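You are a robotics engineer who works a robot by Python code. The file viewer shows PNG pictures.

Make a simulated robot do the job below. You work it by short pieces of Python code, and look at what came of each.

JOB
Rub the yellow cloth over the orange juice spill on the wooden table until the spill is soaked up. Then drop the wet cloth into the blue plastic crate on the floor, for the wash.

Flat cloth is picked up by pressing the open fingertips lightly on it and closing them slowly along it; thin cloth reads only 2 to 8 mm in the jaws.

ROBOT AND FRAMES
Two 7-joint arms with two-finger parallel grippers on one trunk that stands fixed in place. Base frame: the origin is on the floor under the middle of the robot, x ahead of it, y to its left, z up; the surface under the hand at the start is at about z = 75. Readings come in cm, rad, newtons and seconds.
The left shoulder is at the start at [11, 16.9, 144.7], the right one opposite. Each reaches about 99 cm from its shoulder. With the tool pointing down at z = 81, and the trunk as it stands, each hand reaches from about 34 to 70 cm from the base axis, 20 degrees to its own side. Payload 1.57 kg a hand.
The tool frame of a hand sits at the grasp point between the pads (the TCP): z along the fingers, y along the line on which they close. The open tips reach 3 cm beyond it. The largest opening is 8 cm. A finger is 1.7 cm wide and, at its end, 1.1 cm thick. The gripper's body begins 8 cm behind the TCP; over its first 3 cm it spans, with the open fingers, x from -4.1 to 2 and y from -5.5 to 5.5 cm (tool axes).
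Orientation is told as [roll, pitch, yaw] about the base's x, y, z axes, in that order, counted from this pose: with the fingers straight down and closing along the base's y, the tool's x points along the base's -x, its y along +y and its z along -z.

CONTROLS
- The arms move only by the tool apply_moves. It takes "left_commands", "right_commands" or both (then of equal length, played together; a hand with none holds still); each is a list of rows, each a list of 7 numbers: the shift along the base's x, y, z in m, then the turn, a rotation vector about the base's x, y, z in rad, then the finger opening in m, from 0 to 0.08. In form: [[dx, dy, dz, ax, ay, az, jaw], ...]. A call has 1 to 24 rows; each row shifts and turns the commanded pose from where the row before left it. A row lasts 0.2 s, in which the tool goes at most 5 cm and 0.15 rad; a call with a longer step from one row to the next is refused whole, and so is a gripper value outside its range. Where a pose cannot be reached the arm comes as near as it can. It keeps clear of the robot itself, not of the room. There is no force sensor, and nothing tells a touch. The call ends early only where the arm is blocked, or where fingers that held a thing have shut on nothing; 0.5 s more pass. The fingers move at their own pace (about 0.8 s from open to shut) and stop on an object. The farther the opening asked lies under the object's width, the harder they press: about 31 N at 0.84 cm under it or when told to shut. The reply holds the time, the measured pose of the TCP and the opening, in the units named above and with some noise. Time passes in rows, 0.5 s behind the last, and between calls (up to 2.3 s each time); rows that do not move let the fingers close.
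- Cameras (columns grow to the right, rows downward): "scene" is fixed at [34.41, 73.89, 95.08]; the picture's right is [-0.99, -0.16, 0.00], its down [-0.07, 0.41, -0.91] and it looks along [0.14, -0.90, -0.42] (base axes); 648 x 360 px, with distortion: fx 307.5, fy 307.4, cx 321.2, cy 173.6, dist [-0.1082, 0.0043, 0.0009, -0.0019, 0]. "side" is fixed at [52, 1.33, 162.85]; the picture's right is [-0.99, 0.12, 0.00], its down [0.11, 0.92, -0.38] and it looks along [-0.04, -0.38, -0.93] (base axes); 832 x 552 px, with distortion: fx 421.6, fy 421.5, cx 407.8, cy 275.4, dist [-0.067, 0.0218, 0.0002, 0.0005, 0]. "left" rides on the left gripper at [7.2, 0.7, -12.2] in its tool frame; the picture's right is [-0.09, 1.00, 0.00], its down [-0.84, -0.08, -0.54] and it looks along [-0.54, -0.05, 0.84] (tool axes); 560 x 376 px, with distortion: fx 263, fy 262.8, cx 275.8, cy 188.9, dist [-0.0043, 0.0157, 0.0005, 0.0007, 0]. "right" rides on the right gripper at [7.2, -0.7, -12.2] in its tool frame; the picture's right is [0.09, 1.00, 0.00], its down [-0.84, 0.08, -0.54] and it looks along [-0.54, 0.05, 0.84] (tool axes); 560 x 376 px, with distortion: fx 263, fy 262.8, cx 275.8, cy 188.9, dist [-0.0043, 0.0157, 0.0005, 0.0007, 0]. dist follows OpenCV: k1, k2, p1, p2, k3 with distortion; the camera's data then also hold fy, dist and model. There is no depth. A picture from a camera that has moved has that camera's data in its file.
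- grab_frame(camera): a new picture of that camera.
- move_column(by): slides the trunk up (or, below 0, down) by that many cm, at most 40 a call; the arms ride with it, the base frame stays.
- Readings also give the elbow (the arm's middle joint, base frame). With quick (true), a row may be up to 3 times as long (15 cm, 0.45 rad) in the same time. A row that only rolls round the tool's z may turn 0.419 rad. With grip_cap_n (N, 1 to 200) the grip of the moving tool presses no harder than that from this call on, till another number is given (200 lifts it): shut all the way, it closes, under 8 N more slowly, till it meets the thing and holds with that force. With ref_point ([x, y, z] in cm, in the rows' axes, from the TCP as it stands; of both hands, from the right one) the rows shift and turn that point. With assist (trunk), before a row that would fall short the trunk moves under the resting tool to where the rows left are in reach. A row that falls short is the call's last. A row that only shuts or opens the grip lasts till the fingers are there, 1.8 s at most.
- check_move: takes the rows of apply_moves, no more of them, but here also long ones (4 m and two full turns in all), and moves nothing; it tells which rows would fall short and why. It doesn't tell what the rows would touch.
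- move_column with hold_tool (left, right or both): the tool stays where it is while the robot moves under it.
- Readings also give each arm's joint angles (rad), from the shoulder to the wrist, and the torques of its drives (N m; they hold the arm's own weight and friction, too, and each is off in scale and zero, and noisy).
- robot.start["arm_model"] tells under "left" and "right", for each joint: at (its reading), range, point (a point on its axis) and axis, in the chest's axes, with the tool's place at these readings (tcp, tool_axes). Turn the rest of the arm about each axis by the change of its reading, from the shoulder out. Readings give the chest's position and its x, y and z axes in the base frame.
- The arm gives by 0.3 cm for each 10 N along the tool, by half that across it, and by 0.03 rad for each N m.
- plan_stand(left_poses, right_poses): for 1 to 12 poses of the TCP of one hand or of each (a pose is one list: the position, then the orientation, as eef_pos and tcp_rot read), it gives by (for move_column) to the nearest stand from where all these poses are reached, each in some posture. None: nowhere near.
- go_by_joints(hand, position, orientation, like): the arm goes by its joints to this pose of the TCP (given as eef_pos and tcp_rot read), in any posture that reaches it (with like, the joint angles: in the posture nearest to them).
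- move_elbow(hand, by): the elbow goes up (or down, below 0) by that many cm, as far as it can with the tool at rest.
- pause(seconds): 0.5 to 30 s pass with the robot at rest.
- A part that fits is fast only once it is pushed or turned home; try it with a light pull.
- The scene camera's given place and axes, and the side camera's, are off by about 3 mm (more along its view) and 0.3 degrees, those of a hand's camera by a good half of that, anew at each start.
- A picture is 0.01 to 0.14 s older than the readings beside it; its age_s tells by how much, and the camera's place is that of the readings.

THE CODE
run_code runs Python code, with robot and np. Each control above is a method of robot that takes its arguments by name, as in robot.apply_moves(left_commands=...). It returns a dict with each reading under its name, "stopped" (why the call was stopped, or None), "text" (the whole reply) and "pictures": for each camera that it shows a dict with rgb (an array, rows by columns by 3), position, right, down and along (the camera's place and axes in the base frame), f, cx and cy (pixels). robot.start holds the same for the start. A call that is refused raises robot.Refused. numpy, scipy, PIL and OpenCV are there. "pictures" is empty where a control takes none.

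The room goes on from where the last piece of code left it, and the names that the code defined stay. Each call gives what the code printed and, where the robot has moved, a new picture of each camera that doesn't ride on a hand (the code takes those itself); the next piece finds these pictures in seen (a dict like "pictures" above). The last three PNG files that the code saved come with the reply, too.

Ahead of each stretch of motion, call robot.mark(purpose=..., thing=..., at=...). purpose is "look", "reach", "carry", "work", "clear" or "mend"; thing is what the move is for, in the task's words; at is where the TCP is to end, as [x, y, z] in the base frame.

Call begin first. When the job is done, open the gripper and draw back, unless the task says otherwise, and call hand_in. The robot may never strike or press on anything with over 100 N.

Request:
begin()

```text
The code runs in /workdir/runs/start0.
t: 0.0
left_eef_pos: [67.0, -0.34, 103.82]
left_tcp_rot: [0.001, 0.002, -0.001]
left_grip_width: 8.01
left_joint angles: [0.288, 0.6, -0.403, -0.047, 0.164, -0.515, 0.501]
left_joint torques: [-1.14, 12.67, 1.05, 5.15, 0.08, -0.14, 0.05]
left_elbow: [50.16, 8.88, 133.84]
right_eef_pos: [41.69, -57.73, 93.27]
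right_tcp_rot: [0.002, 0.001, -0.001]
right_grip_width: 8.01
right_joint angles: [0.108, 0.649, 0.637, -0.176, -0.422, -0.34, -1.133]
right_joint torques: [-0.07, 9.78, -3.14, 2.55, 0.01, 0.07, -0.02]
right_elbow: [35.01, -44.12, 130.7]
trunk travel left (down, up): [-76.1, 12.9]
chest position: [0.47, -0.27, 136.12]
chest axes: [[1.0, -0.0002, -0.0031], [0.0002, 1.0, 0.0012], [0.0031, -0.0012, 1.0]]
at 0 s; pictures: scene, side
```

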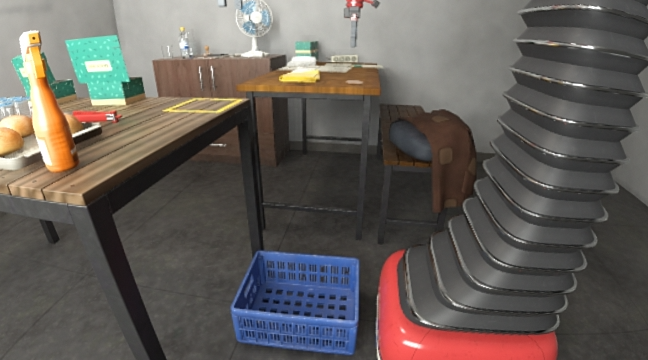

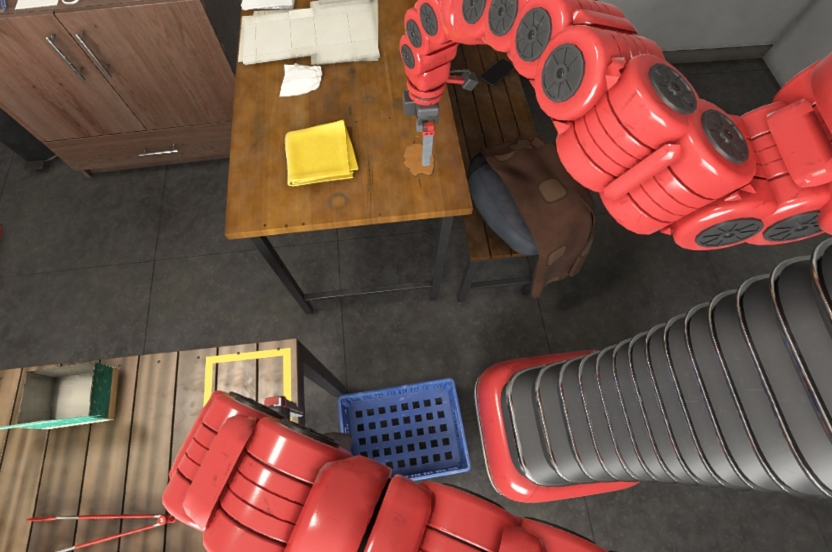

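```python
import cv2
from PIL import Image
print({k:v for k,v in robot.start.items() if k not in('pictures','text')})
P={}
for c in ['scene','side','left','right']:
    r=robot.grab_frame(camera=c)
    P[c]=r['pictures'][c]
    print(c,{k:v for k,v in P[c].items() if k!='rgb'})
Image.fromarray(P['right']['rgb']).resize((1120,752),Image.LANCZOS).save('r.png')
Image.fromarray(P['side']['rgb']).crop((220,40,500,260)).resize((1120,880),Image.LANCZOS).save('s.png')
Image.fromarray(P['scene']['rgb']).crop((220,0,420,130)).resize((1200,780),Image.LANCZOS).save('c.png')
```

```text
{'stopped': None, 't': 0.0, 'left_eef_pos': [67.0, -0.34, 103.82], 'left_tcp_rot': [0.001, 0.002, -0.001], 'left_grip_width': 8.01, 'left_joint angles': [0.288, 0.6, -0.403, -0.047, 0.164, -0.515, 0.501], 'left_joint torques': [-1.14, 12.67, 1.05, 5.15, 0.08, -0.14, 0.05], 'left_elbow': [50.16, 8.88, 133.84], 'right_eef_pos': [41.69, -57.73, 93.27], 'right_tcp_rot': [0.002, 0.001, -0.001], 'right_grip_width': 8.01, 'right_joint angles': [0.108, 0.649, 0.637, -0.176, -0.422, -0.34, -1.133], 'right_joint torques': [-0.07, 9.78, -3.14, 2.55, 0.01, 0.07, -0.02], 'right_elbow': [35.01, -44.12, 130.7], 'trunk travel left (down, up)': [-76.1, 12.9], 'chest position': [0.47, -0.27, 136.12], 'chest axes': [[1.0, -0.0002, -0.0031], [0.0002, 1.0, 0.0012], [0.0031, -0.0012, 1.0]], 'arm_model': {'left': {'at': [0.28833, 0.60022, -0.40352, -0.04677, 0.16424, -0.51417, 0.50126], 'range': [[-2.46091, 2.46091], [-0.41888, 0.64577], [-0.62832, 0.62832], [-0.29671, 0.64577], [-2.86234, 2.86234], [-0.68068, 0.68068], [-3.00197, 3.00197]], 'point': [[10.55, 17.11, 8.57], [18.86, 19.55, -6.74], [29.81, 20.44, -4.2], [49.69, 9.06, -2.08], [54.74, 6.29, -2.21], [66.37, -0.06, -10.29], [66.4, -0.07, -16.29]], 'axis': [[-0.0031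, 0.0012, 1.0], [0.8532, -2.8761, 0.0061], [-0.4425, -0.1271, 1.9463], [-1.9079, -3.4533, -0.6594], [-0.8769, 0.48, 0.0234], [-1.4406, -2.6315, -0.0043], [-0.0051, 0.0011, 1.0]], 'slides': [False, False, False, False, False, False, False], 'tcp': [66.48, -0.09, -31.79], 'tool_axes': [[-1.0, -0.0004, -0.0051], [-0.0004, 1.0, -0.0011], [0.0051, -0.0011, -1.0]]}, 'right': {'at': [0.10856, 0.64891, 0.63757, -0.17645, -0.42254, -0.34034, -1.13202], 'range': [[-2.46091, 2.46091], [-0.41888, 0.64577], [-0.62832, 0.62832], [-0.29671, 0.64577], [-2.86234, 2.86234], [-0.68068, 0.68068], [-3.00197, 3.00197]], 'point': [[10.55, -16.76, 8.61], [19.57, -17.76, -6.0], [28.79, -22.21, -2.15], [34.57, -43.81, -5.27], [36.67, -48.26, -8.26], [41.07, -57.5, -20.98], [41.1, -57.51, -26.98]], 'axis': [[0.0031, -0.0012, -1.0], [-0.3249, -2.9824, 0.0026], [0.7362, -0.0818, -1.8578], [-3.6597, -0.7752, -1.4162], [0.3648, -0.7724, -0.5199], [-2.7159, -1.2742, -0.0125], [0.005, -0.0008, -1.0]], 'slides': [False, False, False, False, False, False, False], 'tcp': [41.17, -57.52, -42.48], 'tool_axes': [[-1.0, 0.0001, -0.005], [0.0001, 1.0, -0.0008], [0.005, -0.0008, -1.0]]}}}
scene {'position': array([34.41, 73.89, 95.08]), 'right': array([-0.9873, -0.1586,  0.    ]), 'down': array([-0.0658,  0.41  , -0.9097]), 'along': array([ 0.1443, -0.8982, -0.4153]), 'f': 307.5, 'cx': 321.2, 'cy': 173.6, 'fy': 307.4, 'dist': array([-0.1082,  0.0043,  0.0009, -0.0019,  0.    ]), 'model': 'radial', 'age_s': 0.088}
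side {'position': array([ 52.  ,   1.33, 162.85]), 'right': array([-0.993 ,  0.1182,  0.    ]), 'down': array([ 0.1094,  0.9188, -0.3792]), 'along': array([-0.0448, -0.3765, -0.9253]), 'f': 421.6, 'cx': 407.8, 'cy': 275.4, 'fy': 421.5, 'dist': array([-0.067 ,  0.0218,  0.0002,  0.0005,  0.    ]), 'model': 'radial', 'age_s': 0.088}
left {'position': array([5.9950e+01, 9.0000e-02, 1.1608e+02]), 'right': array([0.0917, 0.9958, 0.0029]), 'down': array([ 0.8375, -0.0787,  0.5406]), 'along': array([ 0.5386, -0.0471, -0.8413]), 'f': 263.0, 'cx': 275.8, 'cy': 188.9, 'fy': 262.8, 'dist': array([-0.0043,  0.0157,  0.0005,  0.0007,  0.    ]), 'model': 'radial', 'age_s': 0.09}
right {'position': array([ 34.75, -58.5 , 105.28]), 'right': array([-0.0913,  0.9959,  0.0038]), 'down': array([0.838 , 0.0748, 0.5406]), 'along': array([ 0.5381,  0.0525, -0.8413]), 'f': 263.0, 'cx': 275.8, 'cy': 188.9, 'fy': 262.8, 'dist': array([-0.0043,  0.0157,  0.0005,  0.0007,  0.    ]), 'model': 'radial', 'age_s': 0.071}
at 3 s; pictures: r.png, s.png, c.png
```

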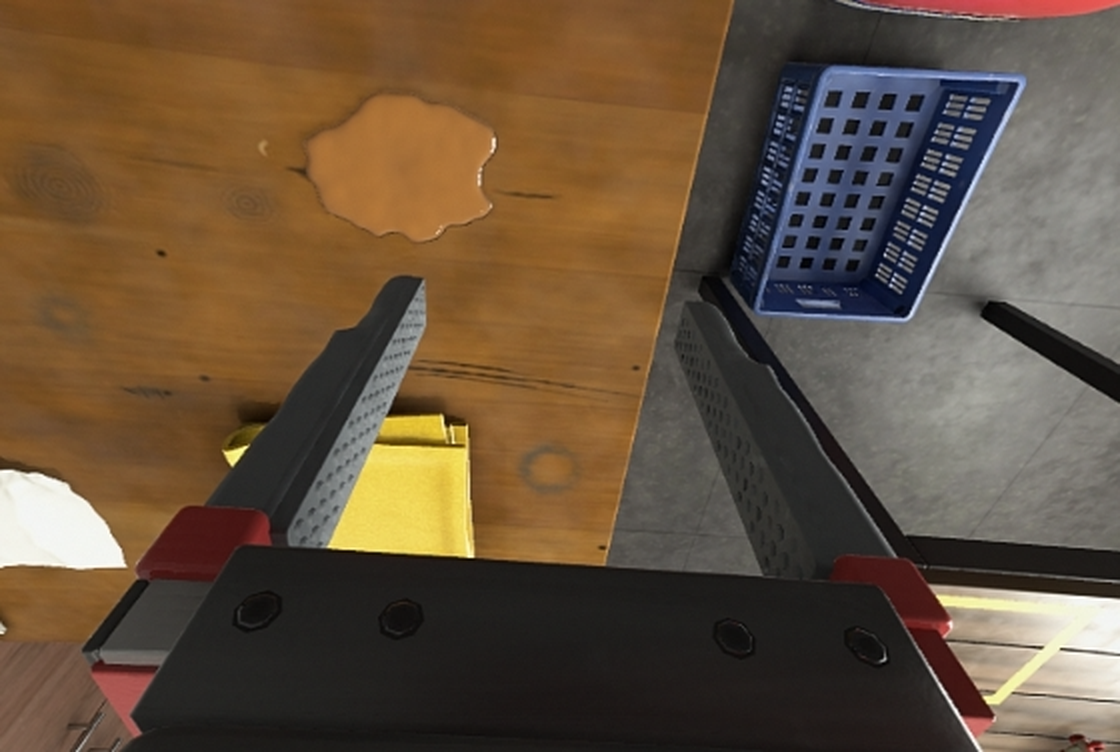

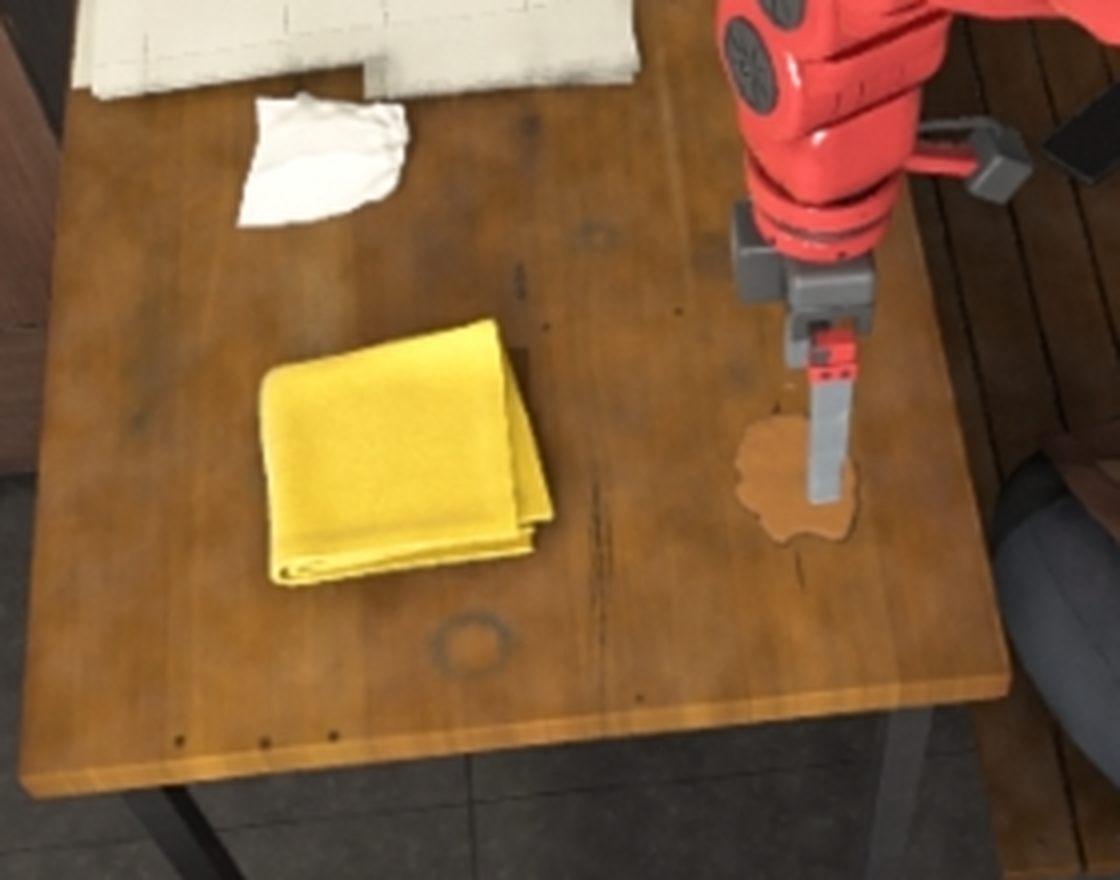

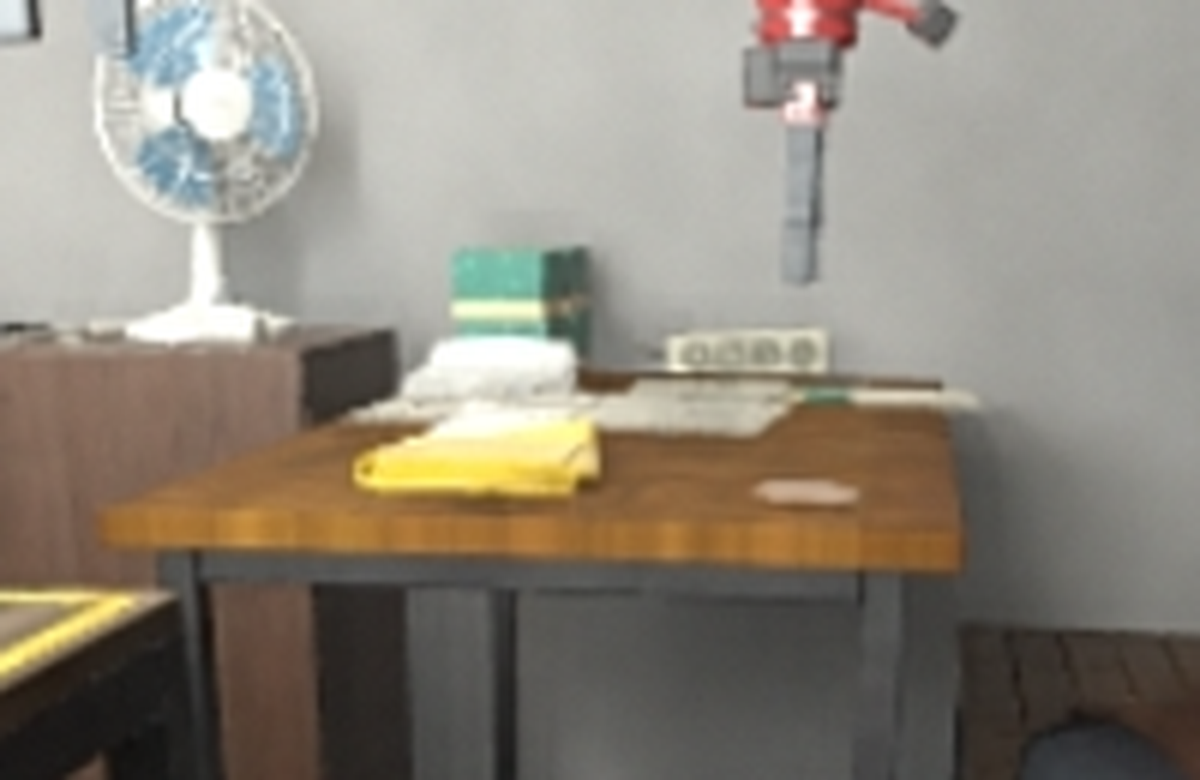

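```python
def ray(p,u,v):
    K=np.array([[p['f'],0,p['cx']],[0,p['fy'],p['cy']],[0,0,1.]])
    x,y=cv2.undistortPointsIter(np.array([[[u,v]]],float),K,np.array(p['dist'],float),None,None,(3,100,1e-9))[0,0]
    d=x*np.array(p['right'])+y*np.array(p['down'])+np.array(p['along'])
    return np.array(p['position'],float),d/np.linalg.norm(d)
def onz(p,u,v,z):
    o,d=ray(p,u,v); return o+d*(z-o[2])/d[2]
def tri(*obs):
    A=np.zeros((3,3));b=np.zeros(3);R=[]
    for p,u,v in obs:
        o,d=ray(p,u,v);M=np.eye(3)-np.outer(d,d);A+=M;b+=M@o;R.append((M,o))
    x=np.linalg.solve(A,b)
    return x.round(2),[round(float(np.linalg.norm(M@(x-o))),2) for M,o in R]
def proj(p,X):
    X=np.atleast_2d(X).astype(float)-p['position']
    C=np.stack([X@p['right'],X@p['down'],X@p['along']],1)
    K=np.array([[p['f'],0,p['cx']],[0,p['fy'],p['cy']],[0,0,1.]])
    return cv2.projectPoints(C,np.zeros(3),np.zeros(3),K,np.array(p['dist'],float))[0][:,0]
S=lambda u,v:(P['side'],220+(u+.5)/4-.5,40+(v+.5)/4-.5)
Rr=lambda u,v:(P['right'],(u+.5)/2-.5,(v+.5)/2-.5)
C=lambda u,v:(P['scene'],220+(u+.5)/6-.5,(v+.5)/6-.5)
print('ring',tri(S(473,643),Rr(549,467)))
print('dot',tri(S(640,697),Rr(636,368)))
print('dot2',tri(S(678,311),Rr(161,253)))
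print('dot3',tri(S(547,327),Rr(205,378)))
print('dot4',tri(S(334,736),Rr(602,548)))
print('crumb',tri(S(790,385),Rr(263,148)))
print('corner R',tri(S(1008,675),C(961,535)))
print('corner L',tri(S(20,778),C(101,513)))
print('cloth corner top',tri(S(518,530),Rr(467,447)))
print('cloth corner 2',tri(S(552,516),Rr(443,415)))
print('cloth corner 3',tri(S(533,550),Rr(467,426)))
print('cloth back',tri(S(493,321),Rr(224,443),C(590,420)))
print('cloth left front',tri(S(275,575),C(357,470)))
for n,(u,v) in dict(a=(265,375),b=(493,321),c=(518,530),d=(275,570)).items():
    print(n,onz(*S(u,v),77).round(1))
for u,v in [(305,165),(390,93),(495,135),(492,208),(420,241),(330,212),(400,165)]:
    print('spill',onz(*Rr(u,v),75).round(1))
Image.fromarray(P['side']['rgb']).crop((300,340,520,520)).resize((1100,900),Image.LANCZOS).save('s.png')
Image.fromarray(P['scene']['rgb']).crop((200,220,420,360)).resize((1100,700),Image.LANCZOS).save('c.png')
Image.fromarray(P['left']['rgb']).resize((1120,752),Image.LANCZOS).save('l.png')
```

```text
ring (array([ 62.34, -56.12,  74.89]), [0.04, 0.04])
dot (array([ 52.63, -51.04,  75.14]), [0.07, 0.07])
dot2 (array([ 47.31, -80.3 ,  75.29]), [0.06, 0.06])
dot3 (array([ 56.15, -80.18,  75.11]), [0.05, 0.05])
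dot4 (array([ 71.01, -50.69,  75.  ]), [0.07, 0.07])
crumb (array([ 40.76, -72.89,  75.75]), [0.05, 0.05])
corner R (array([ 30.88, -49.26,  76.18]), [0.22, 0.22])
corner L (array([ 89.64, -49.27,  76.24]), [0.41, 0.41])
cloth corner top (array([ 58.84, -62.17,  77.39]), [0.13, 0.13])
cloth corner 2 (array([ 56.83, -63.83,  76.42]), [0.01, 0.01])
cloth corner 3 (array([ 58.3 , -62.25,  75.45]), [0.12, 0.12])
cloth back (array([ 59.41, -77.45,  79.32]), [0.14, 1.03, 1.11])
cloth left front (array([ 74.17, -60.34,  77.94]), [0.51, 0.51])
a [ 74.5 -76.9  77. ]
b [ 59.6 -79.5  77. ]
c [ 58.9 -62.6  77. ]
d [ 73.9 -61.5  77. ]
spill [ 41.6 -71.2  75. ]
spill [ 37.7 -66.4  75. ]
spill [ 39.2 -61.   75. ]
spill [ 43.  -61.1  75. ]
spill [ 45.3 -65.2  75. ]
spill [ 44.  -70.2  75. ]
spill [ 41.1 -66.1  75. ]
at 3 s; pictures: s.png, c.png, l.png
```

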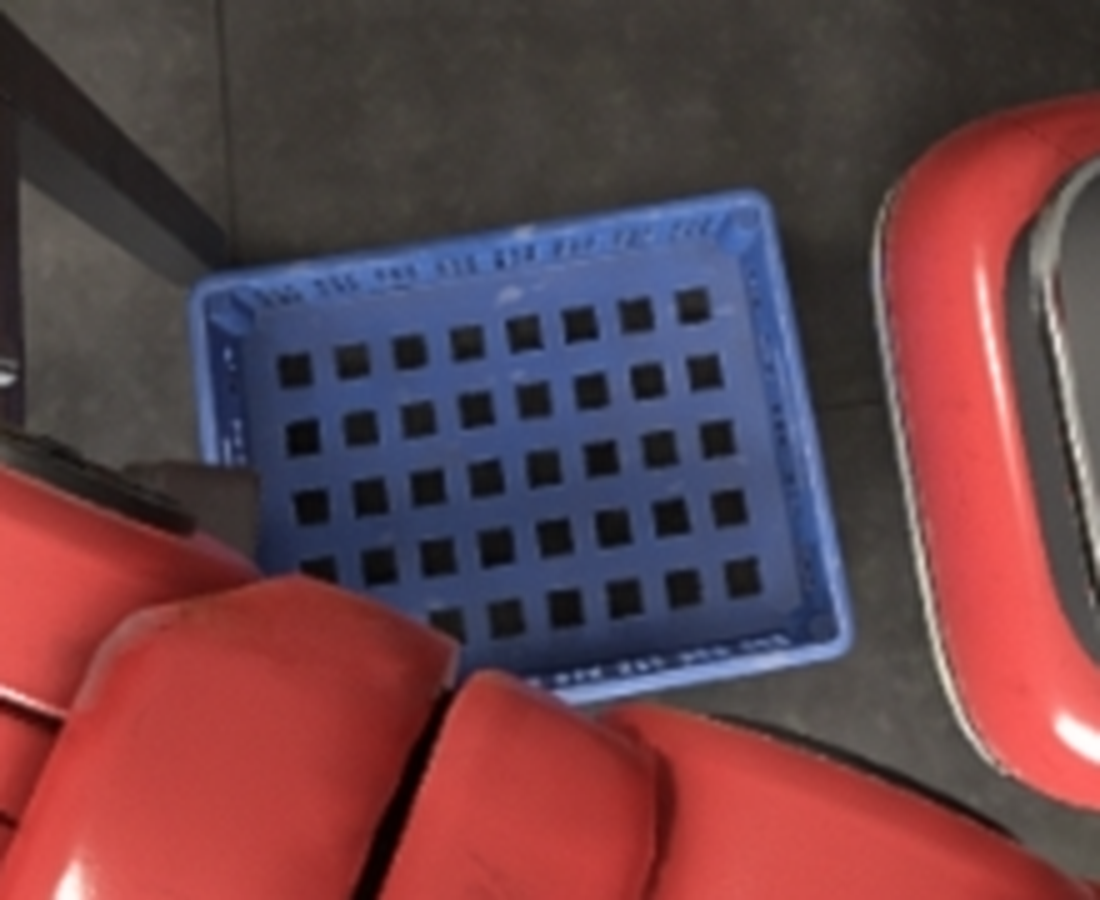

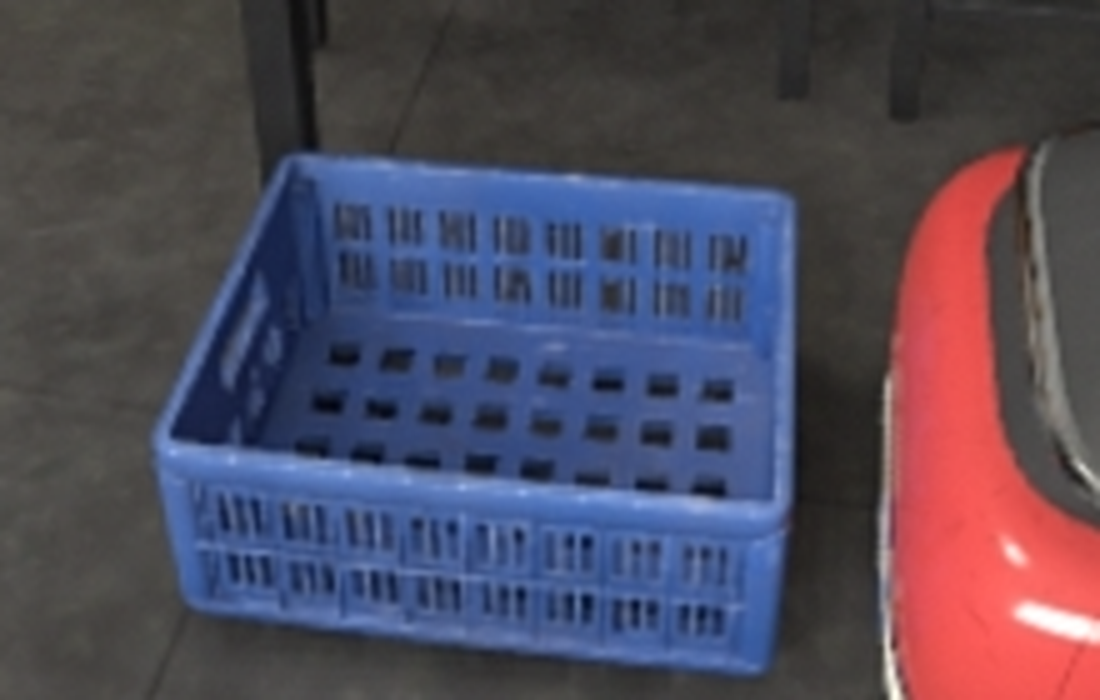

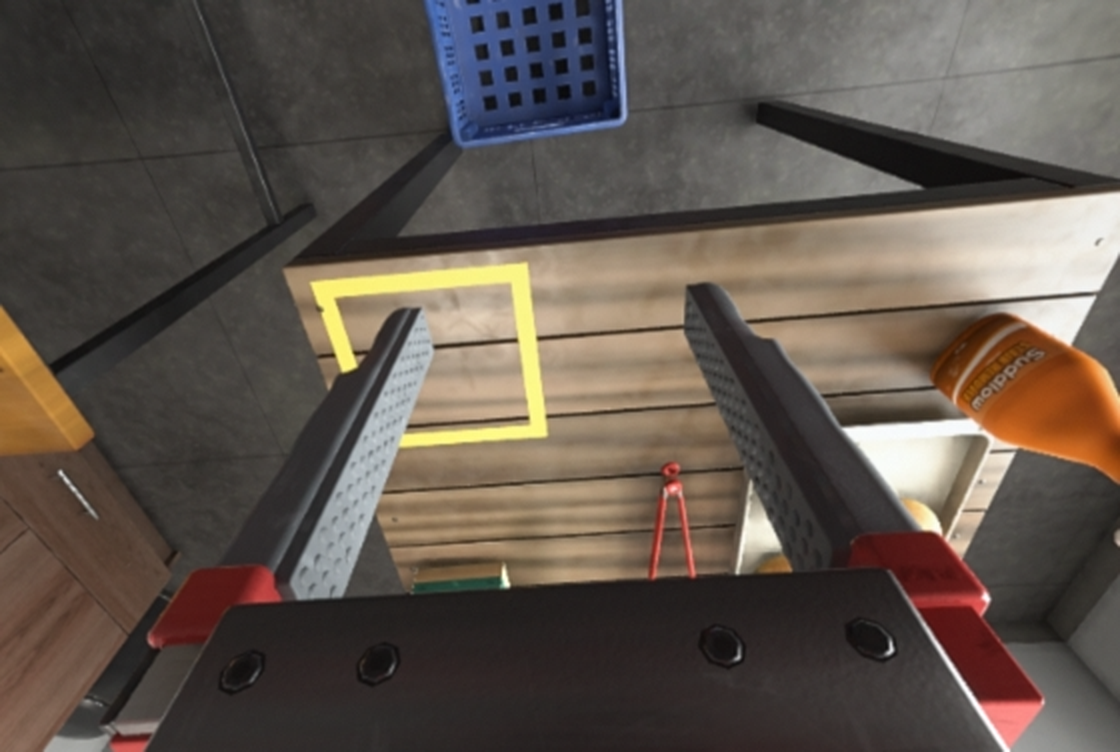

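```python
S2=lambda u,v:(P['side'],300+(u+.5)/5-.5,340+(v+.5)/5-.5)
C2=lambda u,v:(P['scene'],200+(u+.5)/5-.5,220+(v+.5)/5-.5)
L=lambda u,v:(P['left'],(u+.5)/2-.5,(v+.5)/2-.5)
print(tri(S2(195,282),C2(293,158)))
print(tri(S2(763,193),C2(793,197),Rr(785,65)))
print(tri(S2(850,650),C2(785,515),Rr(1024,75)))
print(tri(C2(158,445),Rr(910,320),L(625,124)))
print('other table corner',tri((P['side'],297,339),L(284,268)))
print('other table corner',onz(*L(1119,195),75))
for pos in [[66.5,-70,78.5],[64,-69,78.5],[62,-67,78.5],[41,-66,78.5],[47,-3,60],[47,-3,45],[47,-3,35],[47,-3,75]]:
  for yaw in [0,-0.8,-1.57]:
    try:
        r=robot.plan_stand(right_poses=[pos+[0,0,yaw]])
        print(pos,yaw,r['text'])
    except Exception as e: print(pos,yaw,e)
r=robot.check_move(right_commands=[[0.245,-0.123,-0.05,0,0,0,0.08],[0,0,-0.10,0,0,0,0.08]])
print(r['text'])
```

```text
(array([ 73.55, -16.93,  17.9 ]), [0.42, 0.42])
(array([ 34.59, -21.41,  13.95]), [2.48, 1.26, 1.77])
(array([33.5 , 10.25, 17.2 ]), [0.43, 0.44, 0.38])
(array([72.68, 11.7 , 17.66]), [0.26, 0.54, 0.3])
other table corner (array([ 72.75, -22.13,  76.71]), [0.2, 0.2])
other table corner [73.93850233 41.4939143  75.        ]
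[66.5, -70, 78.5] 0 by: None
[66.5, -70, 78.5] -0.8 by: None
[66.5, -70, 78.5] -1.57 by: None
[64, -69, 78.5] 0 by: None
[64, -69, 78.5] -0.8 by: None
[64, -69, 78.5] -1.57 by: None
[62, -67, 78.5] 0 by: None
[62, -67, 78.5] -0.8 by: None
[62, -67, 78.5] -1.57 by: None
[41, -66, 78.5] 0 by: -30.0
[41, -66, 78.5] -0.8 by: -30.0
[41, -66, 78.5] -1.57 by: -30.0
[47, -3, 60] 0 by: -20.0
[47, -3, 60] -0.8 by: -20.0
[47, -3, 60] -1.57 by: -20.0
[47, -3, 45] 0 by: -30.0
[47, -3, 45] -0.8 by: -30.0
[47, -3, 45] -1.57 by: -30.0
[47, -3, 35] 0 by: -40.0
[47, -3, 35] -0.8 by: -40.0
[47, -3, 35] -1.57 by: -40.0
[47, -3, 75] 0 by: 0.0
[47, -3, 75] -0.8 by: 0.0
[47, -3, 75] -1.57 by: 0.0
right hand would fall short: row 1, 2 (row 1: the arm can't take that pose from this posture; short by 17.9 cm and 0.0 rad; no clear posture reaches the last pose from here; with assist the robot looks for a place from which the rows are in reach)
at 7 s; pictures: scene, side
```

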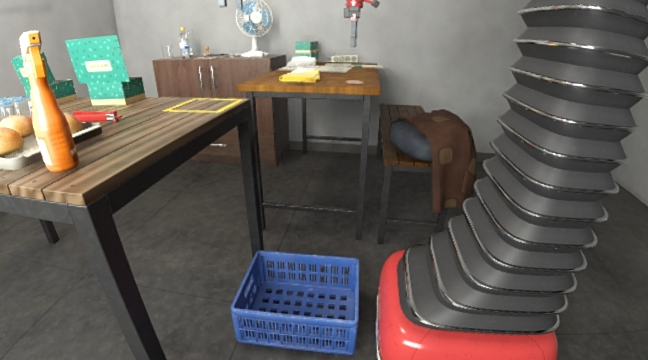

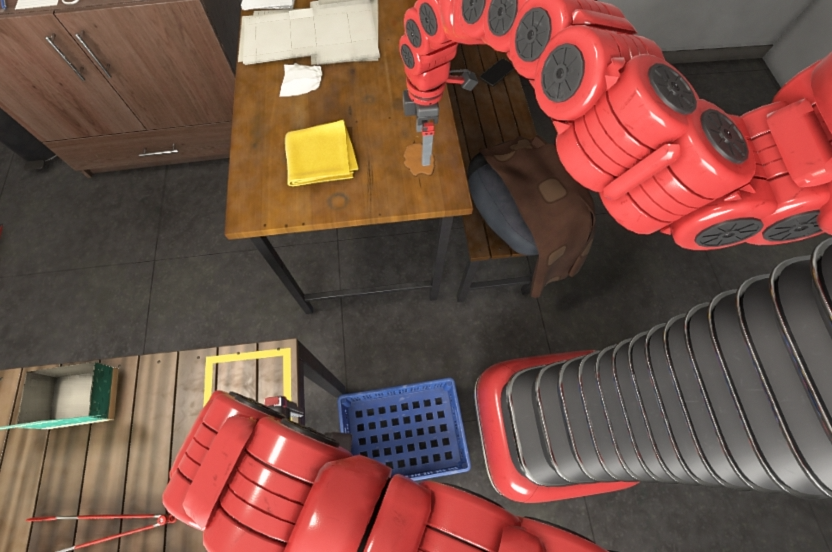

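```python
for pos in [[66.5,-70,78.5],[64,-68,78.5],[62,-66,78.5]]:
  for yaw in [0,-0.4,-0.76,-1.2]:
    out=[]
    for pit in [-0.1,-0.2,-0.3,-0.4,-0.5,-0.6,-0.8,-1.0]:
        r=robot.plan_stand(right_poses=[pos+[0,pit,yaw]])
        out.append((pit,r.get('by')))
    print(pos,yaw,out)
print(r)
```

```text
[66.5, -70, 78.5] 0 [(-0.1, None), (-0.2, None), (-0.3, None), (-0.4, None), (-0.5, None), (-0.6, None), (-0.8, None), (-1.0, None)]
[66.5, -70, 78.5] -0.4 [(-0.1, None), (-0.2, None), (-0.3, None), (-0.4, None), (-0.5, None), (-0.6, None), (-0.8, -50.0), (-1.0, -40.0)]
[66.5, -70, 78.5] -0.76 [(-0.1, None), (-0.2, None), (-0.3, None), (-0.4, None), (-0.5, None), (-0.6, None), (-0.8, -50.0), (-1.0, -40.0)]
[66.5, -70, 78.5] -1.2 [(-0.1, None), (-0.2, None), (-0.3, None), (-0.4, None), (-0.5, None), (-0.6, None), (-0.8, -40.0), (-1.0, -50.0)]
[64, -68, 78.5] 0 [(-0.1, None), (-0.2, None), (-0.3, None), (-0.4, None), (-0.5, None), (-0.6, None), (-0.8, -40.0), (-1.0, -50.0)]
[64, -68, 78.5] -0.4 [(-0.1, None), (-0.2, None), (-0.3, None), (-0.4, None), (-0.5, None), (-0.6, -40.0), (-0.8, -40.0), (-1.0, -30.0)]
[64, -68, 78.5] -0.76 [(-0.1, None), (-0.2, None), (-0.3, None), (-0.4, None), (-0.5, -40.0), (-0.6, -40.0), (-0.8, -30.0), (-1.0, -30.0)]
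[64, -68, 78.5] -1.2 [(-0.1, None), (-0.2, None), (-0.3, None), (-0.4, None), (-0.5, None), (-0.6, -40.0), (-0.8, -40.0), (-1.0, -40.0)]
[62, -66, 78.5] 0 [(-0.1, None), (-0.2, None), (-0.3, None), (-0.4, None), (-0.5, None), (-0.6, -40.0), (-0.8, -40.0), (-1.0, -40.0)]
[62, -66, 78.5] -0.4 [(-0.1, None), (-0.2, None), (-0.3, None), (-0.4, -30.0), (-0.5, -40.0), (-0.6, -40.0), (-0.8, -30.0), (-1.0, -30.0)]
[62, -66, 78.5] -0.76 [(-0.1, None), (-0.2, None), (-0.3, None), (-0.4, -40.0), (-0.5, -40.0), (-0.6, -30.0), (-0.8, -30.0), (-1.0, -30.0)]
[62, -66, 78.5] -1.2 [(-0.1, None), (-0.2, None), (-0.3, None), (-0.4, -30.0), (-0.5, -40.0), (-0.6, -40.0), (-0.8, -30.0), (-1.0, -30.0)]
{'stopped': None, 'text': 'by: -30.0', 'by': -30.0, 'pictures': {}}
at 17 s; pictures: scene, side
```

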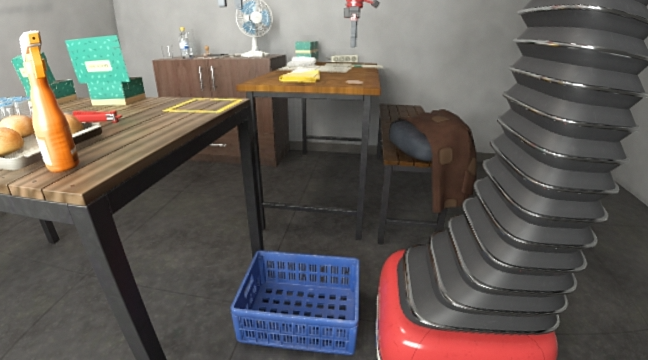

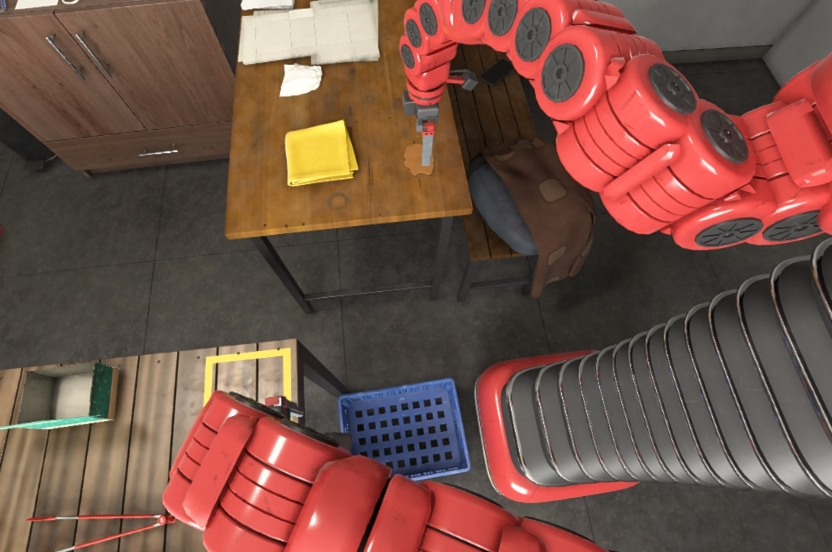

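```python
from scipy.spatial.transform import Rotation as Ro
from scipy.optimize import least_squares
AM=robot.start['arm_model']
CH=np.array(robot.start['chest position']);CA=np.array(robot.start['chest axes']).T
R0=np.diag([-1.,1,-1])
def Rrpy(r): return Ro.from_euler('xyz',r).as_matrix()@R0
def fk(h,q,dz=0):
    m=AM[h];R=np.eye(3);t=np.zeros(3);pts=[]
    for i in range(7):
        a=np.array(m['axis'][i]);p=np.array(m['point'][i])
        pts.append(R@p+t)
        Ri=Ro.from_rotvec(a*(q[i]-m['at'][i])).as_matrix()
        t=R@(p-Ri@p)+t;R=R@Ri
    pos=R@np.array(m['tcp'])+t;Rt=R@np.array(m['tool_axes']).T
    W=lambda x:CA@x+CH+[0,0,dz]
    return W(pos),CA@Rt,np.array([W(p) for p in pts])
def ik(h,pos,rpy,dz,q0=None,marg=0.0):
    m=AM[h];rg=np.array(m['range']);lo=rg[:,0]+marg;hi=rg[:,1]-marg
    q0=np.clip(m['at'] if q0 is None else q0,lo+1e-4,hi-1e-4)
    Rt=Rrpy(rpy)
    def f(q):
        p,R,_=fk(h,q,dz)
        return np.r_[p-pos,30*Ro.from_matrix(R@Rt.T).as_rotvec(),0.02*(q-q0)]
    s=least_squares(f,q0,bounds=(lo,hi))
    return s.x,np.linalg.norm(s.fun[:6])
print(fk('right',AM['right']['at'])[0])
for pos in [[65.5,-69,77.8],[64,-68,77.8],[63,-67,77.8]]:
  for dz in [-25,-30,-35,-40,-45]:
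    print(pos,dz,[(pit,round(ik('right',np.array(pos),[0,pit,-0.76],dz)[1],1)) for pit in [-0.3,-0.4,-0.5,-0.6,-0.7]])
for dz in [-30,-35,-40]:
    q,e=ik('left',np.array([67,-.3,103.8]),[0,0,0],dz);print('left hold',dz,q.round(2),round(e,2),fk('left',q,dz)[2].round(0).tolist())
    q,e=ik('right',np.array([41.7,-57.7,93.3]),[0,0,0],dz);print('right hold',dz,q.round(2),round(e,2))
    q,e=ik('right',np.array([64,-68,77.8]),[0,-.6,-.76],dz);print('right grasp',dz,q.round(2),round(e,2),fk('right',q,dz)[2].round(0).tolist())
    for pit in [0,-.3,-.6]:
        q,e=ik('right',np.array([41,-66,78]),[0,pit,-.76],dz,q);print('right wipe',pit,dz,q.round(2),round(e,2),fk('right',q,dz)[2].round(0).tolist())
    for z in [95,70,50,40]:
        q,e=ik('right',np.array([52,-4,z]),[0,0,0],dz,q);print('right drop',z,dz,q.round(2),round(e,2),fk('right',q,dz)[2].round(0).tolist())
```

```text
np.float64(4.2)), (-0.4, np.float64(2.6)), (-0.5, np.float64(1.0)), (-0.6, np.float64(0.0)), (-0.7, np.float64(0.0))]
[65.5, -69, 77.8] -35 [(-0.3, np.float64(4.2)), (-0.4, np.float64(2.6)), (-0.5, np.float64(0.9)), (-0.6, np.float64(0.0)), (-0.7, np.float64(0.0))]
[65.5, -69, 77.8] -40 [(-0.3, np.float64(4.6)), (-0.4, np.float64(2.9)), (-0.5, np.float64(1.2)), (-0.6, np.float64(0.0)), (-0.7, np.float64(0.0))]
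[65.5, -69, 77.8] -45 [(-0.3, np.float64(5.3)), (-0.4, np.float64(3.6)), (-0.5, np.float64(1.9)), (-0.6, np.float64(0.2)), (-0.7, np.float64(0.0))]
[64, -68, 77.8] -25 [(-0.3, np.float64(3.1)), (-0.4, np.float64(1.5)), (-0.5, np.float64(0.0)), (-0.6, np.float64(0.0)), (-0.7, np.float64(0.0))]
[64, -68, 77.8] -30 [(-0.3, np.float64(2.7)), (-0.4, np.float64(1.1)), (-0.5, np.float64(0.0)), (-0.6, np.float64(0.0)), (-0.7, np.float64(0.0))]
[64, -68, 77.8] -35 [(-0.3, np.float64(2.8)), (-0.4, np.float64(1.1)), (-0.5, np.float64(0.0)), (-0.6, np.float64(0.0)), (-0.7, np.float64(0.0))]
[64, -68, 77.8] -40 [(-0.3, np.float64(3.2)), (-0.4, np.float64(1.5)), (-0.5, np.float64(0.0)), (-0.6, np.float64(0.0)), (-0.7, np.float64(0.0))]
[64, -68, 77.8] -45 [(-0.3, np.float64(3.9)), (-0.4, np.float64(2.2)), (-0.5, np.float64(0.5)), (-0.6, np.float64(0.0)), (-0.7, np.float64(0.0))]
[63, -67, 77.8] -25 [(-0.3, np.float64(1.9)), (-0.4, np.float64(0.3)), (-0.5, np.float64(0.0)), (-0.6, np.float64(0.0)), (-0.7, np.float64(0.0))]
[63, -67, 77.8] -30 [(-0.3, np.float64(1.6)), (-0.4, np.float64(0.0)), (-0.5, np.float64(0.0)), (-0.6, np.float64(0.0)), (-0.7, np.float64(0.0))]
[63, -67, 77.8] -35 [(-0.3, np.float64(1.6)), (-0.4, np.float64(0.0)), (-0.5, np.float64(0.0)), (-0.6, np.float64(0.0)), (-0.7, np.float64(0.0))]
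[63, -67, 77.8] -40 [(-0.3, np.float64(2.0)), (-0.4, np.float64(0.3)), (-0.5, np.float64(0.0)), (-0.6, np.float64(0.0)), (-0.7, np.float64(0.0))]
[63, -67, 77.8] -45 [(-0.3, np.float64(2.8)), (-0.4, np.float64(1.1)), (-0.5, np.float64(0.0)), (-0.6, np.float64(0.0)), (-0.7, np.float64(0.0))]
left hold -30 [-0.67  0.65  0.24  0.09 -0.27 -0.68  0.06] 12.21 [[11.0, 17.0, 115.0], [18.0, 11.0, 99.0], [24.0, 3.0, 103.0], [46.0, -1.0, 109.0], [51.0, -1.0, 113.0], [66.0, -2.0, 115.0], [67.0, -2.0, 109.0]]
right hold -30 [-0.13  0.65  0.63  0.13 -0.51 -0.68 -1.4 ] 8.72
right grasp -30 [ 0.21  0.6   0.37 -0.03 -0.02 -0.34 -0.23] 0.0 [[11.0, -17.0, 115.0], [20.0, -19.0, 100.0], [29.0, -24.0, 102.0], [42.0, -43.0, 100.0], [46.0, -47.0, 100.0], [55.0, -60.0, 96.0], [58.0, -62.0, 91.0]]
right wipe 0 -30 [ 0.21  0.54  0.54  0.11 -0.03 -0.68 -0.55] 0.0 [[11.0, -17.0, 115.0], [20.0, -19.0, 100.0], [29.0, -24.0, 100.0], [35.0, -45.0, 95.0], [37.0, -50.0, 97.0], [41.0, -66.0, 100.0], [41.0, -66.0, 94.0]]
right wipe -0.3 -30 [ 0.25  0.37  0.63  0.25  0.7  -0.68 -0.21] 0.65 [[11.0, -17.0, 115.0], [20.0, -19.0, 100.0], [28.0, -25.0, 96.0], [26.0, -46.0, 87.0], [28.0, -49.0, 91.0], [37.0, -62.0, 98.0], [38.0, -63.0, 92.0]]
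right wipe -0.6 -30 [ 0.45  0.29  0.61  0.37  1.03 -0.6   0.11] 0.0 [[11.0, -17.0, 115.0], [19.0, -21.0, 100.0], [25.0, -28.0, 93.0], [17.0, -47.0, 84.0], [21.0, -49.0, 88.0], [32.0, -58.0, 96.0], [35.0, -60.0, 91.0]]
right drop 95 -30 [-0.43  0.36  0.63  0.51  1.92 -0.68  1.25] 20.48 [[11.0, -17.0, 115.0], [19.0, -13.0, 100.0], [29.0, -13.0, 95.0], [40.0, -30.0, 87.0], [41.0, -27.0, 92.0], [45.0, -15.0, 102.0], [46.0, -12.0, 97.0]]
right drop 70 -30 [-0.91  0.18  0.63  0.39  1.25 -0.68  0.89] 3.63 [[11.0, -17.0, 115.0], [17.0, -10.0, 100.0], [23.0, -8.0, 91.0], [38.0, -22.0, 82.0], [41.0, -18.0, 85.0], [51.0, -5.0, 89.0], [51.0, -5.0, 83.0]]
right drop 50 -30 [-1.15  0.11  0.51  0.24  0.94 -0.52  0.65] 0.0 [[11.0, -17.0, 115.0], [15.0, -9.0, 100.0], [19.0, -7.0, 90.0], [35.0, -17.0, 77.0], [40.0, -13.0, 77.0], [52.0, -4.0, 72.0], [52.0, -4.0, 66.0]]
right drop 40 -30 [-1.09  0.18  0.38  0.1   0.68 -0.4   0.34] 0.0 [[11.0, -17.0, 115.0], [15.0, -9.0, 100.0], [21.0, -6.0, 91.0], [35.0, -10.0, 75.0], [41.0, -8.0, 72.0], [52.0, -4.0, 62.0], [52.0, -4.0, 56.0]]
left hold -35 [-0.73  0.65  0.25  0.12 -0.34 -0.68  0.02] 16.11 [[11.0, 17.0, 110.0], [17.0, 11.0, 94.0], [24.0, 3.0, 98.0], [45.0, -2.0, 104.0], [50.0, -2.0, 108.0], [65.0, -3.0, 112.0], [66.0, -2.0, 106.0]]
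right hold -35 [-0.17  0.65  0.63  0.16 -0.57 -0.68 -1.44] 12.33
right grasp -35 [ 0.19  0.63  0.39 -0.02 -0.09 -0.38 -0.23] 0.0 [[11.0, -17.0, 110.0], [20.0, -19.0, 95.0], [29.0, -24.0, 98.0], [42.0, -42.0, 98.0], [46.0, -47.0, 99.0], [55.0, -60.0, 96.0], [58.0, -62.0, 91.0]]
right wipe 0 -35 [ 0.19  0.61  0.54  0.09 -0.26 -0.68 -0.61] 0.0 [[11.0, -17.0, 110.0], [20.0, -19.0, 95.0], [29.0, -24.0, 98.0], [37.0, -45.0, 95.0], [38.0, -50.0, 97.0], [41.0, -66.0, 100.0], [41.0, -66.0, 94.0]]
right wipe -0.3 -35 [ 0.14  0.53  0.63  0.17  0.16 -0.68 -0.55] 2.28 [[11.0, -17.0, 110.0], [20.0, -18.0, 95.0], [30.0, -23.0, 95.0], [34.0, -45.0, 89.0], [35.0, -49.0, 93.0], [38.0, -64.0, 99.0], [39.0, -65.0, 93.0]]
right wipe -0.6 -35 [ 0.44  0.34  0.63  0.37  1.02 -0.65  0.08] 0.0 [[11.0, -17.0, 110.0], [19.0, -21.0, 95.0], [26.0, -28.0, 90.0], [19.0, -48.0, 81.0], [22.0, -50.0, 86.0], [32.0, -58.0, 96.0], [35.0, -60.0, 91.0]]
right drop 95 -35 [-0.34  0.42  0.63  0.53  2.15 -0.68  1.42] 23.19 [[11.0, -17.0, 110.0], [20.0, -14.0, 95.0], [30.0, -14.0, 92.0], [41.0, -32.0, 84.0], [41.0, -29.0, 89.0], [42.0, -17.0, 100.0], [43.0, -14.0, 95.0]]
right drop 70 -35 [-0.82  0.2   0.63  0.42  1.33 -0.68  0.94] 7.4 [[11.0, -17.0, 110.0], [17.0, -10.0, 95.0], [24.0, -8.0, 87.0], [38.0, -23.0, 78.0], [41.0, -19.0, 81.0], [50.0, -7.0, 86.0], [51.0, -6.0, 80.0]]
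right drop 50 -35 [-1.09  0.11  0.55  0.29  1.02 -0.57  0.74] 0.0 [[11.0, -17.0, 110.0], [15.0, -9.0, 95.0], [20.0, -8.0, 85.0], [36.0, -19.0, 74.0], [40.0, -15.0, 75.0], [52.0, -4.0, 72.0], [52.0, -4.0, 66.0]]
right drop 40 -35 [-1.17  0.13  0.46  0.18  0.84 -0.46  0.52] 0.0 [[11.0, -17.0, 110.0], [15.0, -9.0, 95.0], [19.0, -7.0, 85.0], [35.0, -14.0, 71.0], [40.0, -11.0, 70.0], [52.0, -4.0, 62.0], [52.0, -4.0, 56.0]]
left hold -40 [ 0.32  0.65 -0.29  0.15  0.5  -0.68  0.6 ] 20.44 [[11.0, 17.0, 105.0], [19.0, 20.0, 89.0], [30.0, 21.0, 93.0], [51.0, 15.0, 99.0], [54.0, 13.0, 103.0], [67.0, 5.0, 109.0], [68.0, 3.0, 103.0]]
right hold -40 [-0.18  0.65  0.61  0.18 -0.65 -0.68 -1.47] 15.86
right grasp -40 [ 0.2   0.65  0.37  0.02 -0.13 -0.44 -0.22] 0.0 [[11.0, -17.0, 105.0], [20.0, -19.0, 90.0], [29.0, -24.0, 94.0], [43.0, -42.0, 94.0], [46.0, -46.0, 96.0], [55.0, -60.0, 96.0], [58.0, -62.0, 91.0]]
right wipe 0 -40 [ 0.23  0.65  0.5   0.08 -0.36 -0.68 -0.61] 2.15 [[11.0, -17.0, 105.0], [20.0, -19.0, 90.0], [29.0, -25.0, 94.0], [37.0, -45.0, 93.0], [38.0, -50.0, 95.0], [42.0, -66.0, 98.0], [42.0, -66.0, 92.0]]
right wipe -0.3 -40 [ 0.07  0.64  0.63  0.15 -0.19 -0.68 -0.7 ] 1.47 [[11.0, -17.0, 105.0], [20.0, -18.0, 90.0], [30.0, -22.0, 94.0], [36.0, -43.0, 90.0], [36.0, -48.0, 94.0], [37.0, -63.0, 99.0], [39.0, -64.0, 93.0]]
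right wipe -0.6 -40 [ 0.44  0.39  0.63  0.36  0.99 -0.68  0.04] 1.67 [[11.0, -17.0, 105.0], [19.0, -21.0, 90.0], [26.0, -28.0, 86.0], [21.0, -48.0, 78.0], [23.0, -50.0, 83.0], [32.0, -58.0, 94.0], [34.0, -60.0, 89.0]]
right drop 95 -40 [-0.29  0.48  0.63  0.53  2.32 -0.68  1.55] 25.81 [[11.0, -17.0, 105.0], [20.0, -14.0, 90.0], [31.0, -15.0, 89.0], [42.0, -33.0, 82.0], [41.0, -30.0, 87.0], [39.0, -18.0, 98.0], [41.0, -15.0, 93.0]]
right drop 70 -40 [-0.73  0.23  0.63  0.44  1.43 -0.68  0.98] 11.0 [[11.0, -17.0, 105.0], [18.0, -11.0, 90.0], [25.0, -9.0, 82.0], [39.0, -25.0, 73.0], [41.0, -21.0, 77.0], [49.0, -9.0, 83.0], [50.0, -7.0, 77.0]]
right drop 50 -40 [-1.03  0.14  0.59  0.33  1.09 -0.63  0.8 ] 0.0 [[11.0, -17.0, 105.0], [16.0, -9.0, 90.0], [21.0, -8.0, 80.0], [37.0, -20.0, 70.0], [41.0, -16.0, 72.0], [52.0, -4.0, 72.0], [52.0, -4.0, 66.0]]
right drop 40 -40 [-1.14  0.11  0.51  0.24  0.94 -0.52  0.65] 0.0 [[11.0, -17.0, 105.0], [15.0, -9.0, 90.0], [19.0, -7.0, 80.0], [35.0, -17.0, 67.0], [40.0, -13.0, 67.0], [52.0, -4.0, 62.0], [52.0, -4.0, 56.0]]
at 17 s; pictures: none, as the robot has not moved
```

```python
from scipy.optimize import minimize
rg=np.array(AM['right']['range']);gain=np.linalg.norm(AM['right']['axis'],axis=1)
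def margin(pos,rpy,dz,q0=None):
    Rt=Rrpy(rpy)
    q,e=ik('right',np.array(pos,float),rpy,dz,q0)
    if e>0.1: return -e,q
    def eq(x):
        p,R,_=fk('right',x[:7],dz);return np.r_[(p-pos)/30,Ro.from_matrix(R@Rt.T).as_rotvec()]
    def ine(x): return np.r_[(x[:7]-rg[:,0])*gain-x[7],(rg[:,1]-x[:7])*gain-x[7]]
    s=minimize(lambda x:-x[7],np.r_[q,0],constraints=[{'type':'eq','fun':eq},{'type':'ineq','fun':ine}],method='SLSQP',options={'maxiter':25,'ftol':1e-4})
    return s.x[7],s.x[:7]
import time;t0=time.time()
sh=np.array([11,-17.])
az=-0.8
leans=[0,.15,.3,.45,.6,.75]
print('leans',leans)
for zr in [93,102,108,116]:
    for r in [51,57,63,69,74]:
        pos=np.r_[sh+r*np.array([np.cos(az),np.sin(az)]),zr]
        print(zr,r,' '.join('%6.2f'%margin(pos,[0,-l,az],0)[0] for l in leans))
        if time.time()-t0>100:break
print(time.time()-t0)
```

```text
leans [0, 0.15, 0.3, 0.45, 0.6, 0.75]
93 51   0.02  -1.65  -2.33  -3.05  -4.27  -5.09
93 57   0.32   0.16   0.04   0.02   0.01  -0.41
93 63  -1.05   0.57   0.32   0.22   0.17  -0.88
93 69  -5.83  -3.38  -1.04   0.71   0.42   0.37
93 74  -9.87  -7.47  -5.19  -3.10  -1.26   0.67
102 51  -3.55  -6.15  -8.64 -10.85 -10.71 -10.62
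102 57   0.10  -1.39  -3.87  -6.14  -7.87  -7.07
102 63   0.32   0.36   0.08  -1.24  -3.12  -4.22
102 69  -4.43  -1.87   0.46   0.52   0.14   0.04
102 74  -8.51  -5.98  -3.53  -1.21   0.54   0.37
108 51  -3.60  -5.90  -3.52  -1.02   0.05 -15.28
108 57   0.10  -0.55  -1.05  -7.08  -9.63 -11.99
108 63   0.20   0.25   0.04  -2.16  -4.60  -6.80
108 69  -4.13  -1.52   0.34   0.42   0.04  -1.53
108 74  -8.20  -5.63  -3.10  -0.67   0.48   0.62
116 51  -3.90  -4.98  -7.01  -9.29  -3.71  -1.29
116 57  -0.75   0.01  -2.15  -4.01  -1.57   0.04
116 63   0.05   0.08   0.14   0.08   0.08   0.15
116 69  -4.51  -1.89   0.19   0.26   0.30   0.32
116 74  -8.54  -5.93  -3.34  -0.81   0.33   0.46
6.095499038696289
at 17 s; pictures: none, as the robot has not moved
```

```python
def pol(r,az,z,lean,spin=0.0):
    pos=np.r_[sh+r*np.array([np.cos(az),np.sin(az)]),z]
    R=(Ro.from_euler('z',az)*Ro.from_euler('y',-lean)*Ro.from_euler('z',spin))
    return pos,R
cmd=[np.array(robot.start['right_eef_pos']),Ro.from_euler('xyz',robot.start['right_tcp_rot'])]
def mkrows(poses,jaw,start=None):
    p,R=start or cmd;rows=[]
    for i,(p2,R2) in enumerate(poses):
        j=jaw[i] if hasattr(jaw,'__len__') else jaw
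        rows.append([*map(float,(p2-p)/100),*map(float,(R2*R.inv()).as_rotvec()),float(j)]);p,R=p2,R2
    return rows
def show(r):
    print('stopped',r['stopped'],'t',r.get('t'))
    for k in ['right_eef_pos','right_tcp_rot','right_grip_width','right_joint angles','right_joint torques','right_elbow','chest position','left_eef_pos']: print(' ',k,r.get(k))
    print('  cmd',cmd[0].round(2),cmd[1].as_euler('xyz').round(3))
def go(poses,jaw,**kw):
    global cmd
    r=robot.apply_moves(right_commands=mkrows(poses,jaw),**kw)
    cmd=[poses[-1][0].copy(),poses[-1][1]]
    show(r);return r
def margs(poses,dz):
    q=None;o=[]
    for p,R in poses:
        m,q=margin(p,R.as_euler('xyz'),dz,q);o.append(round(float(m),2))
    return o
ease=lambda n:(1-np.cos(np.pi*np.arange(1,n+1)/n))/2
d=cmd[0][:2]-sh;r0=np.linalg.norm(d);a0=np.arctan2(d[1],d[0])
AZ=-0.762
path=[pol(r0+(71.5-r0)*s,a0+(AZ-a0)*s,93.27+(102-93.27)*s,0.62*s**1.8,-a0*(1-s)) for s in ease(12)]
print(margs(path,0))
rows=mkrows(path,0.08)
print(np.abs(np.linalg.norm(np.array(rows)[:,3:6],axis=1)).max(),np.linalg.norm(np.array(rows)[:,:3],axis=1).max())
print(robot.check_move(right_commands=mkrows(path+[pol(72.3,AZ,96,0.62)],0.08))['text'])
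print(path[-1][0],margs([pol(r,AZ,78.3,0.62) for r in [72,72.5,73,73.5,74]],-18))
for l in [-.15,0,.1,.2]:print(l,margs([pol(r,-1.02,78.8,l) for r in [51,53,55,57,59,61,63]],-18))
```

```text
[0.01, 0.04, 0.08, 0.13, 0.18, 0.22, 0.25, 0.27, 0.29, 0.3, 0.3, 0.3]
0.1365463035649904 0.03171462596289752
every row is in reach
[ 62.72715542 -66.36143629 102.        ] [0.72, 0.68, 0.65, 0.6, -18119535127.75]
-0.15 [0.05, 0.17, 0.3, 0.36, 0.36, -1.28, -2.88]
0 [-1.83, -0.38, 0.09, 0.21, 0.35, 0.42, -0.28]
0.1 [-3.37, -1.94, -0.48, 0.08, 0.2, 0.34, 0.46]
0.2 [-4.78, -3.39, -1.95, -0.47, 0.08, 0.2, 0.33]
at 19 s; pictures: scene, side
```

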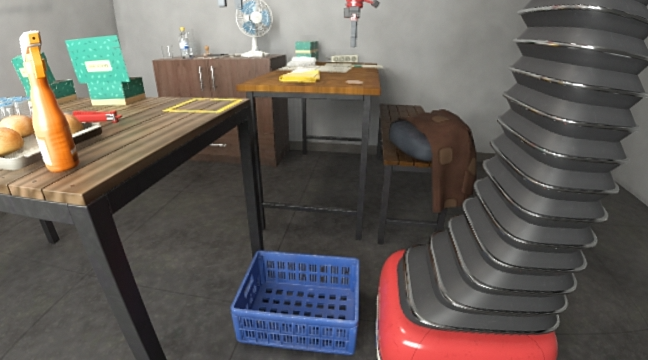

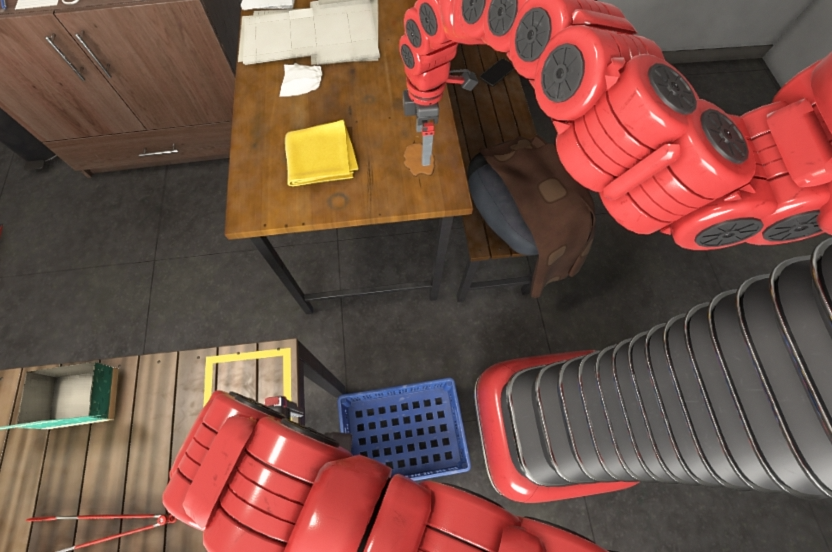

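```python
path=[pol(r0+(72.3-r0)*s,a0+(AZ-a0)*s,93.27+(101-93.27)*s,0.63*s**1.8,-a0*(1-s)) for s in ease(12)]
robot.mark(purpose='reach',thing='yellow cloth',at=[63.4,-67.0,78.6])
r=go(path,0.08)
H1=robot.grab_frame(camera='right')['pictures']['right']
Image.fromarray(H1['rgb']).resize((1120,752),Image.LANCZOS).save('h1.png')
if r['stopped'] is None and np.linalg.norm(np.array(r['right_eef_pos'])-cmd[0])<1:
    r=robot.move_column(by=-17);cmd[0][2]-=17;show(r)
    H2=robot.grab_frame(camera='right')['pictures']['right']
    Image.fromarray(H2['rgb']).resize((1120,752),Image.LANCZOS).save('h2.png')
```

```text
stopped None t 22.8
  right_eef_pos [63.15, -66.9, 101.18]
  right_tcp_rot [-0.004, -0.63, -0.755]
  right_grip_width 8.01
  right_joint angles [0.161, 0.557, 0.424, -0.084, 0.127, -0.23, -0.346]
  right_joint torques [0.01, 13.98, -0.66, 3.88, 0.21, 0.48, -0.08]
  right_elbow [41.91, -41.41, 128.13]
  chest position [0.47, -0.16, 136.11]
  left_eef_pos [66.97, -0.33, 103.79]
  cmd [ 63.31 -66.91 101.  ] [ 0.    -0.63  -0.762]
stopped None t 25.7
  right_eef_pos [63.24, -66.99, 84.23]
  right_tcp_rot [-0.006, -0.629, -0.754]
  right_grip_width 8.01
  right_joint angles [0.162, 0.557, 0.422, -0.084, 0.129, -0.229, -0.346]
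  right_joint torques [-0.09, 16.68, -0.46, 3.04, 0.28, 0.76, -0.04]
  right_elbow [41.73, -41.6, 111.39]
  chest position [0.41, -0.03, 119.14]
  left_eef_pos [67.23, -0.41, 86.98]
  cmd [ 63.31 -66.91  84.  ] [ 0.    -0.63  -0.762]
at 26 s; pictures: scene, side, h1.png, h2.png
```

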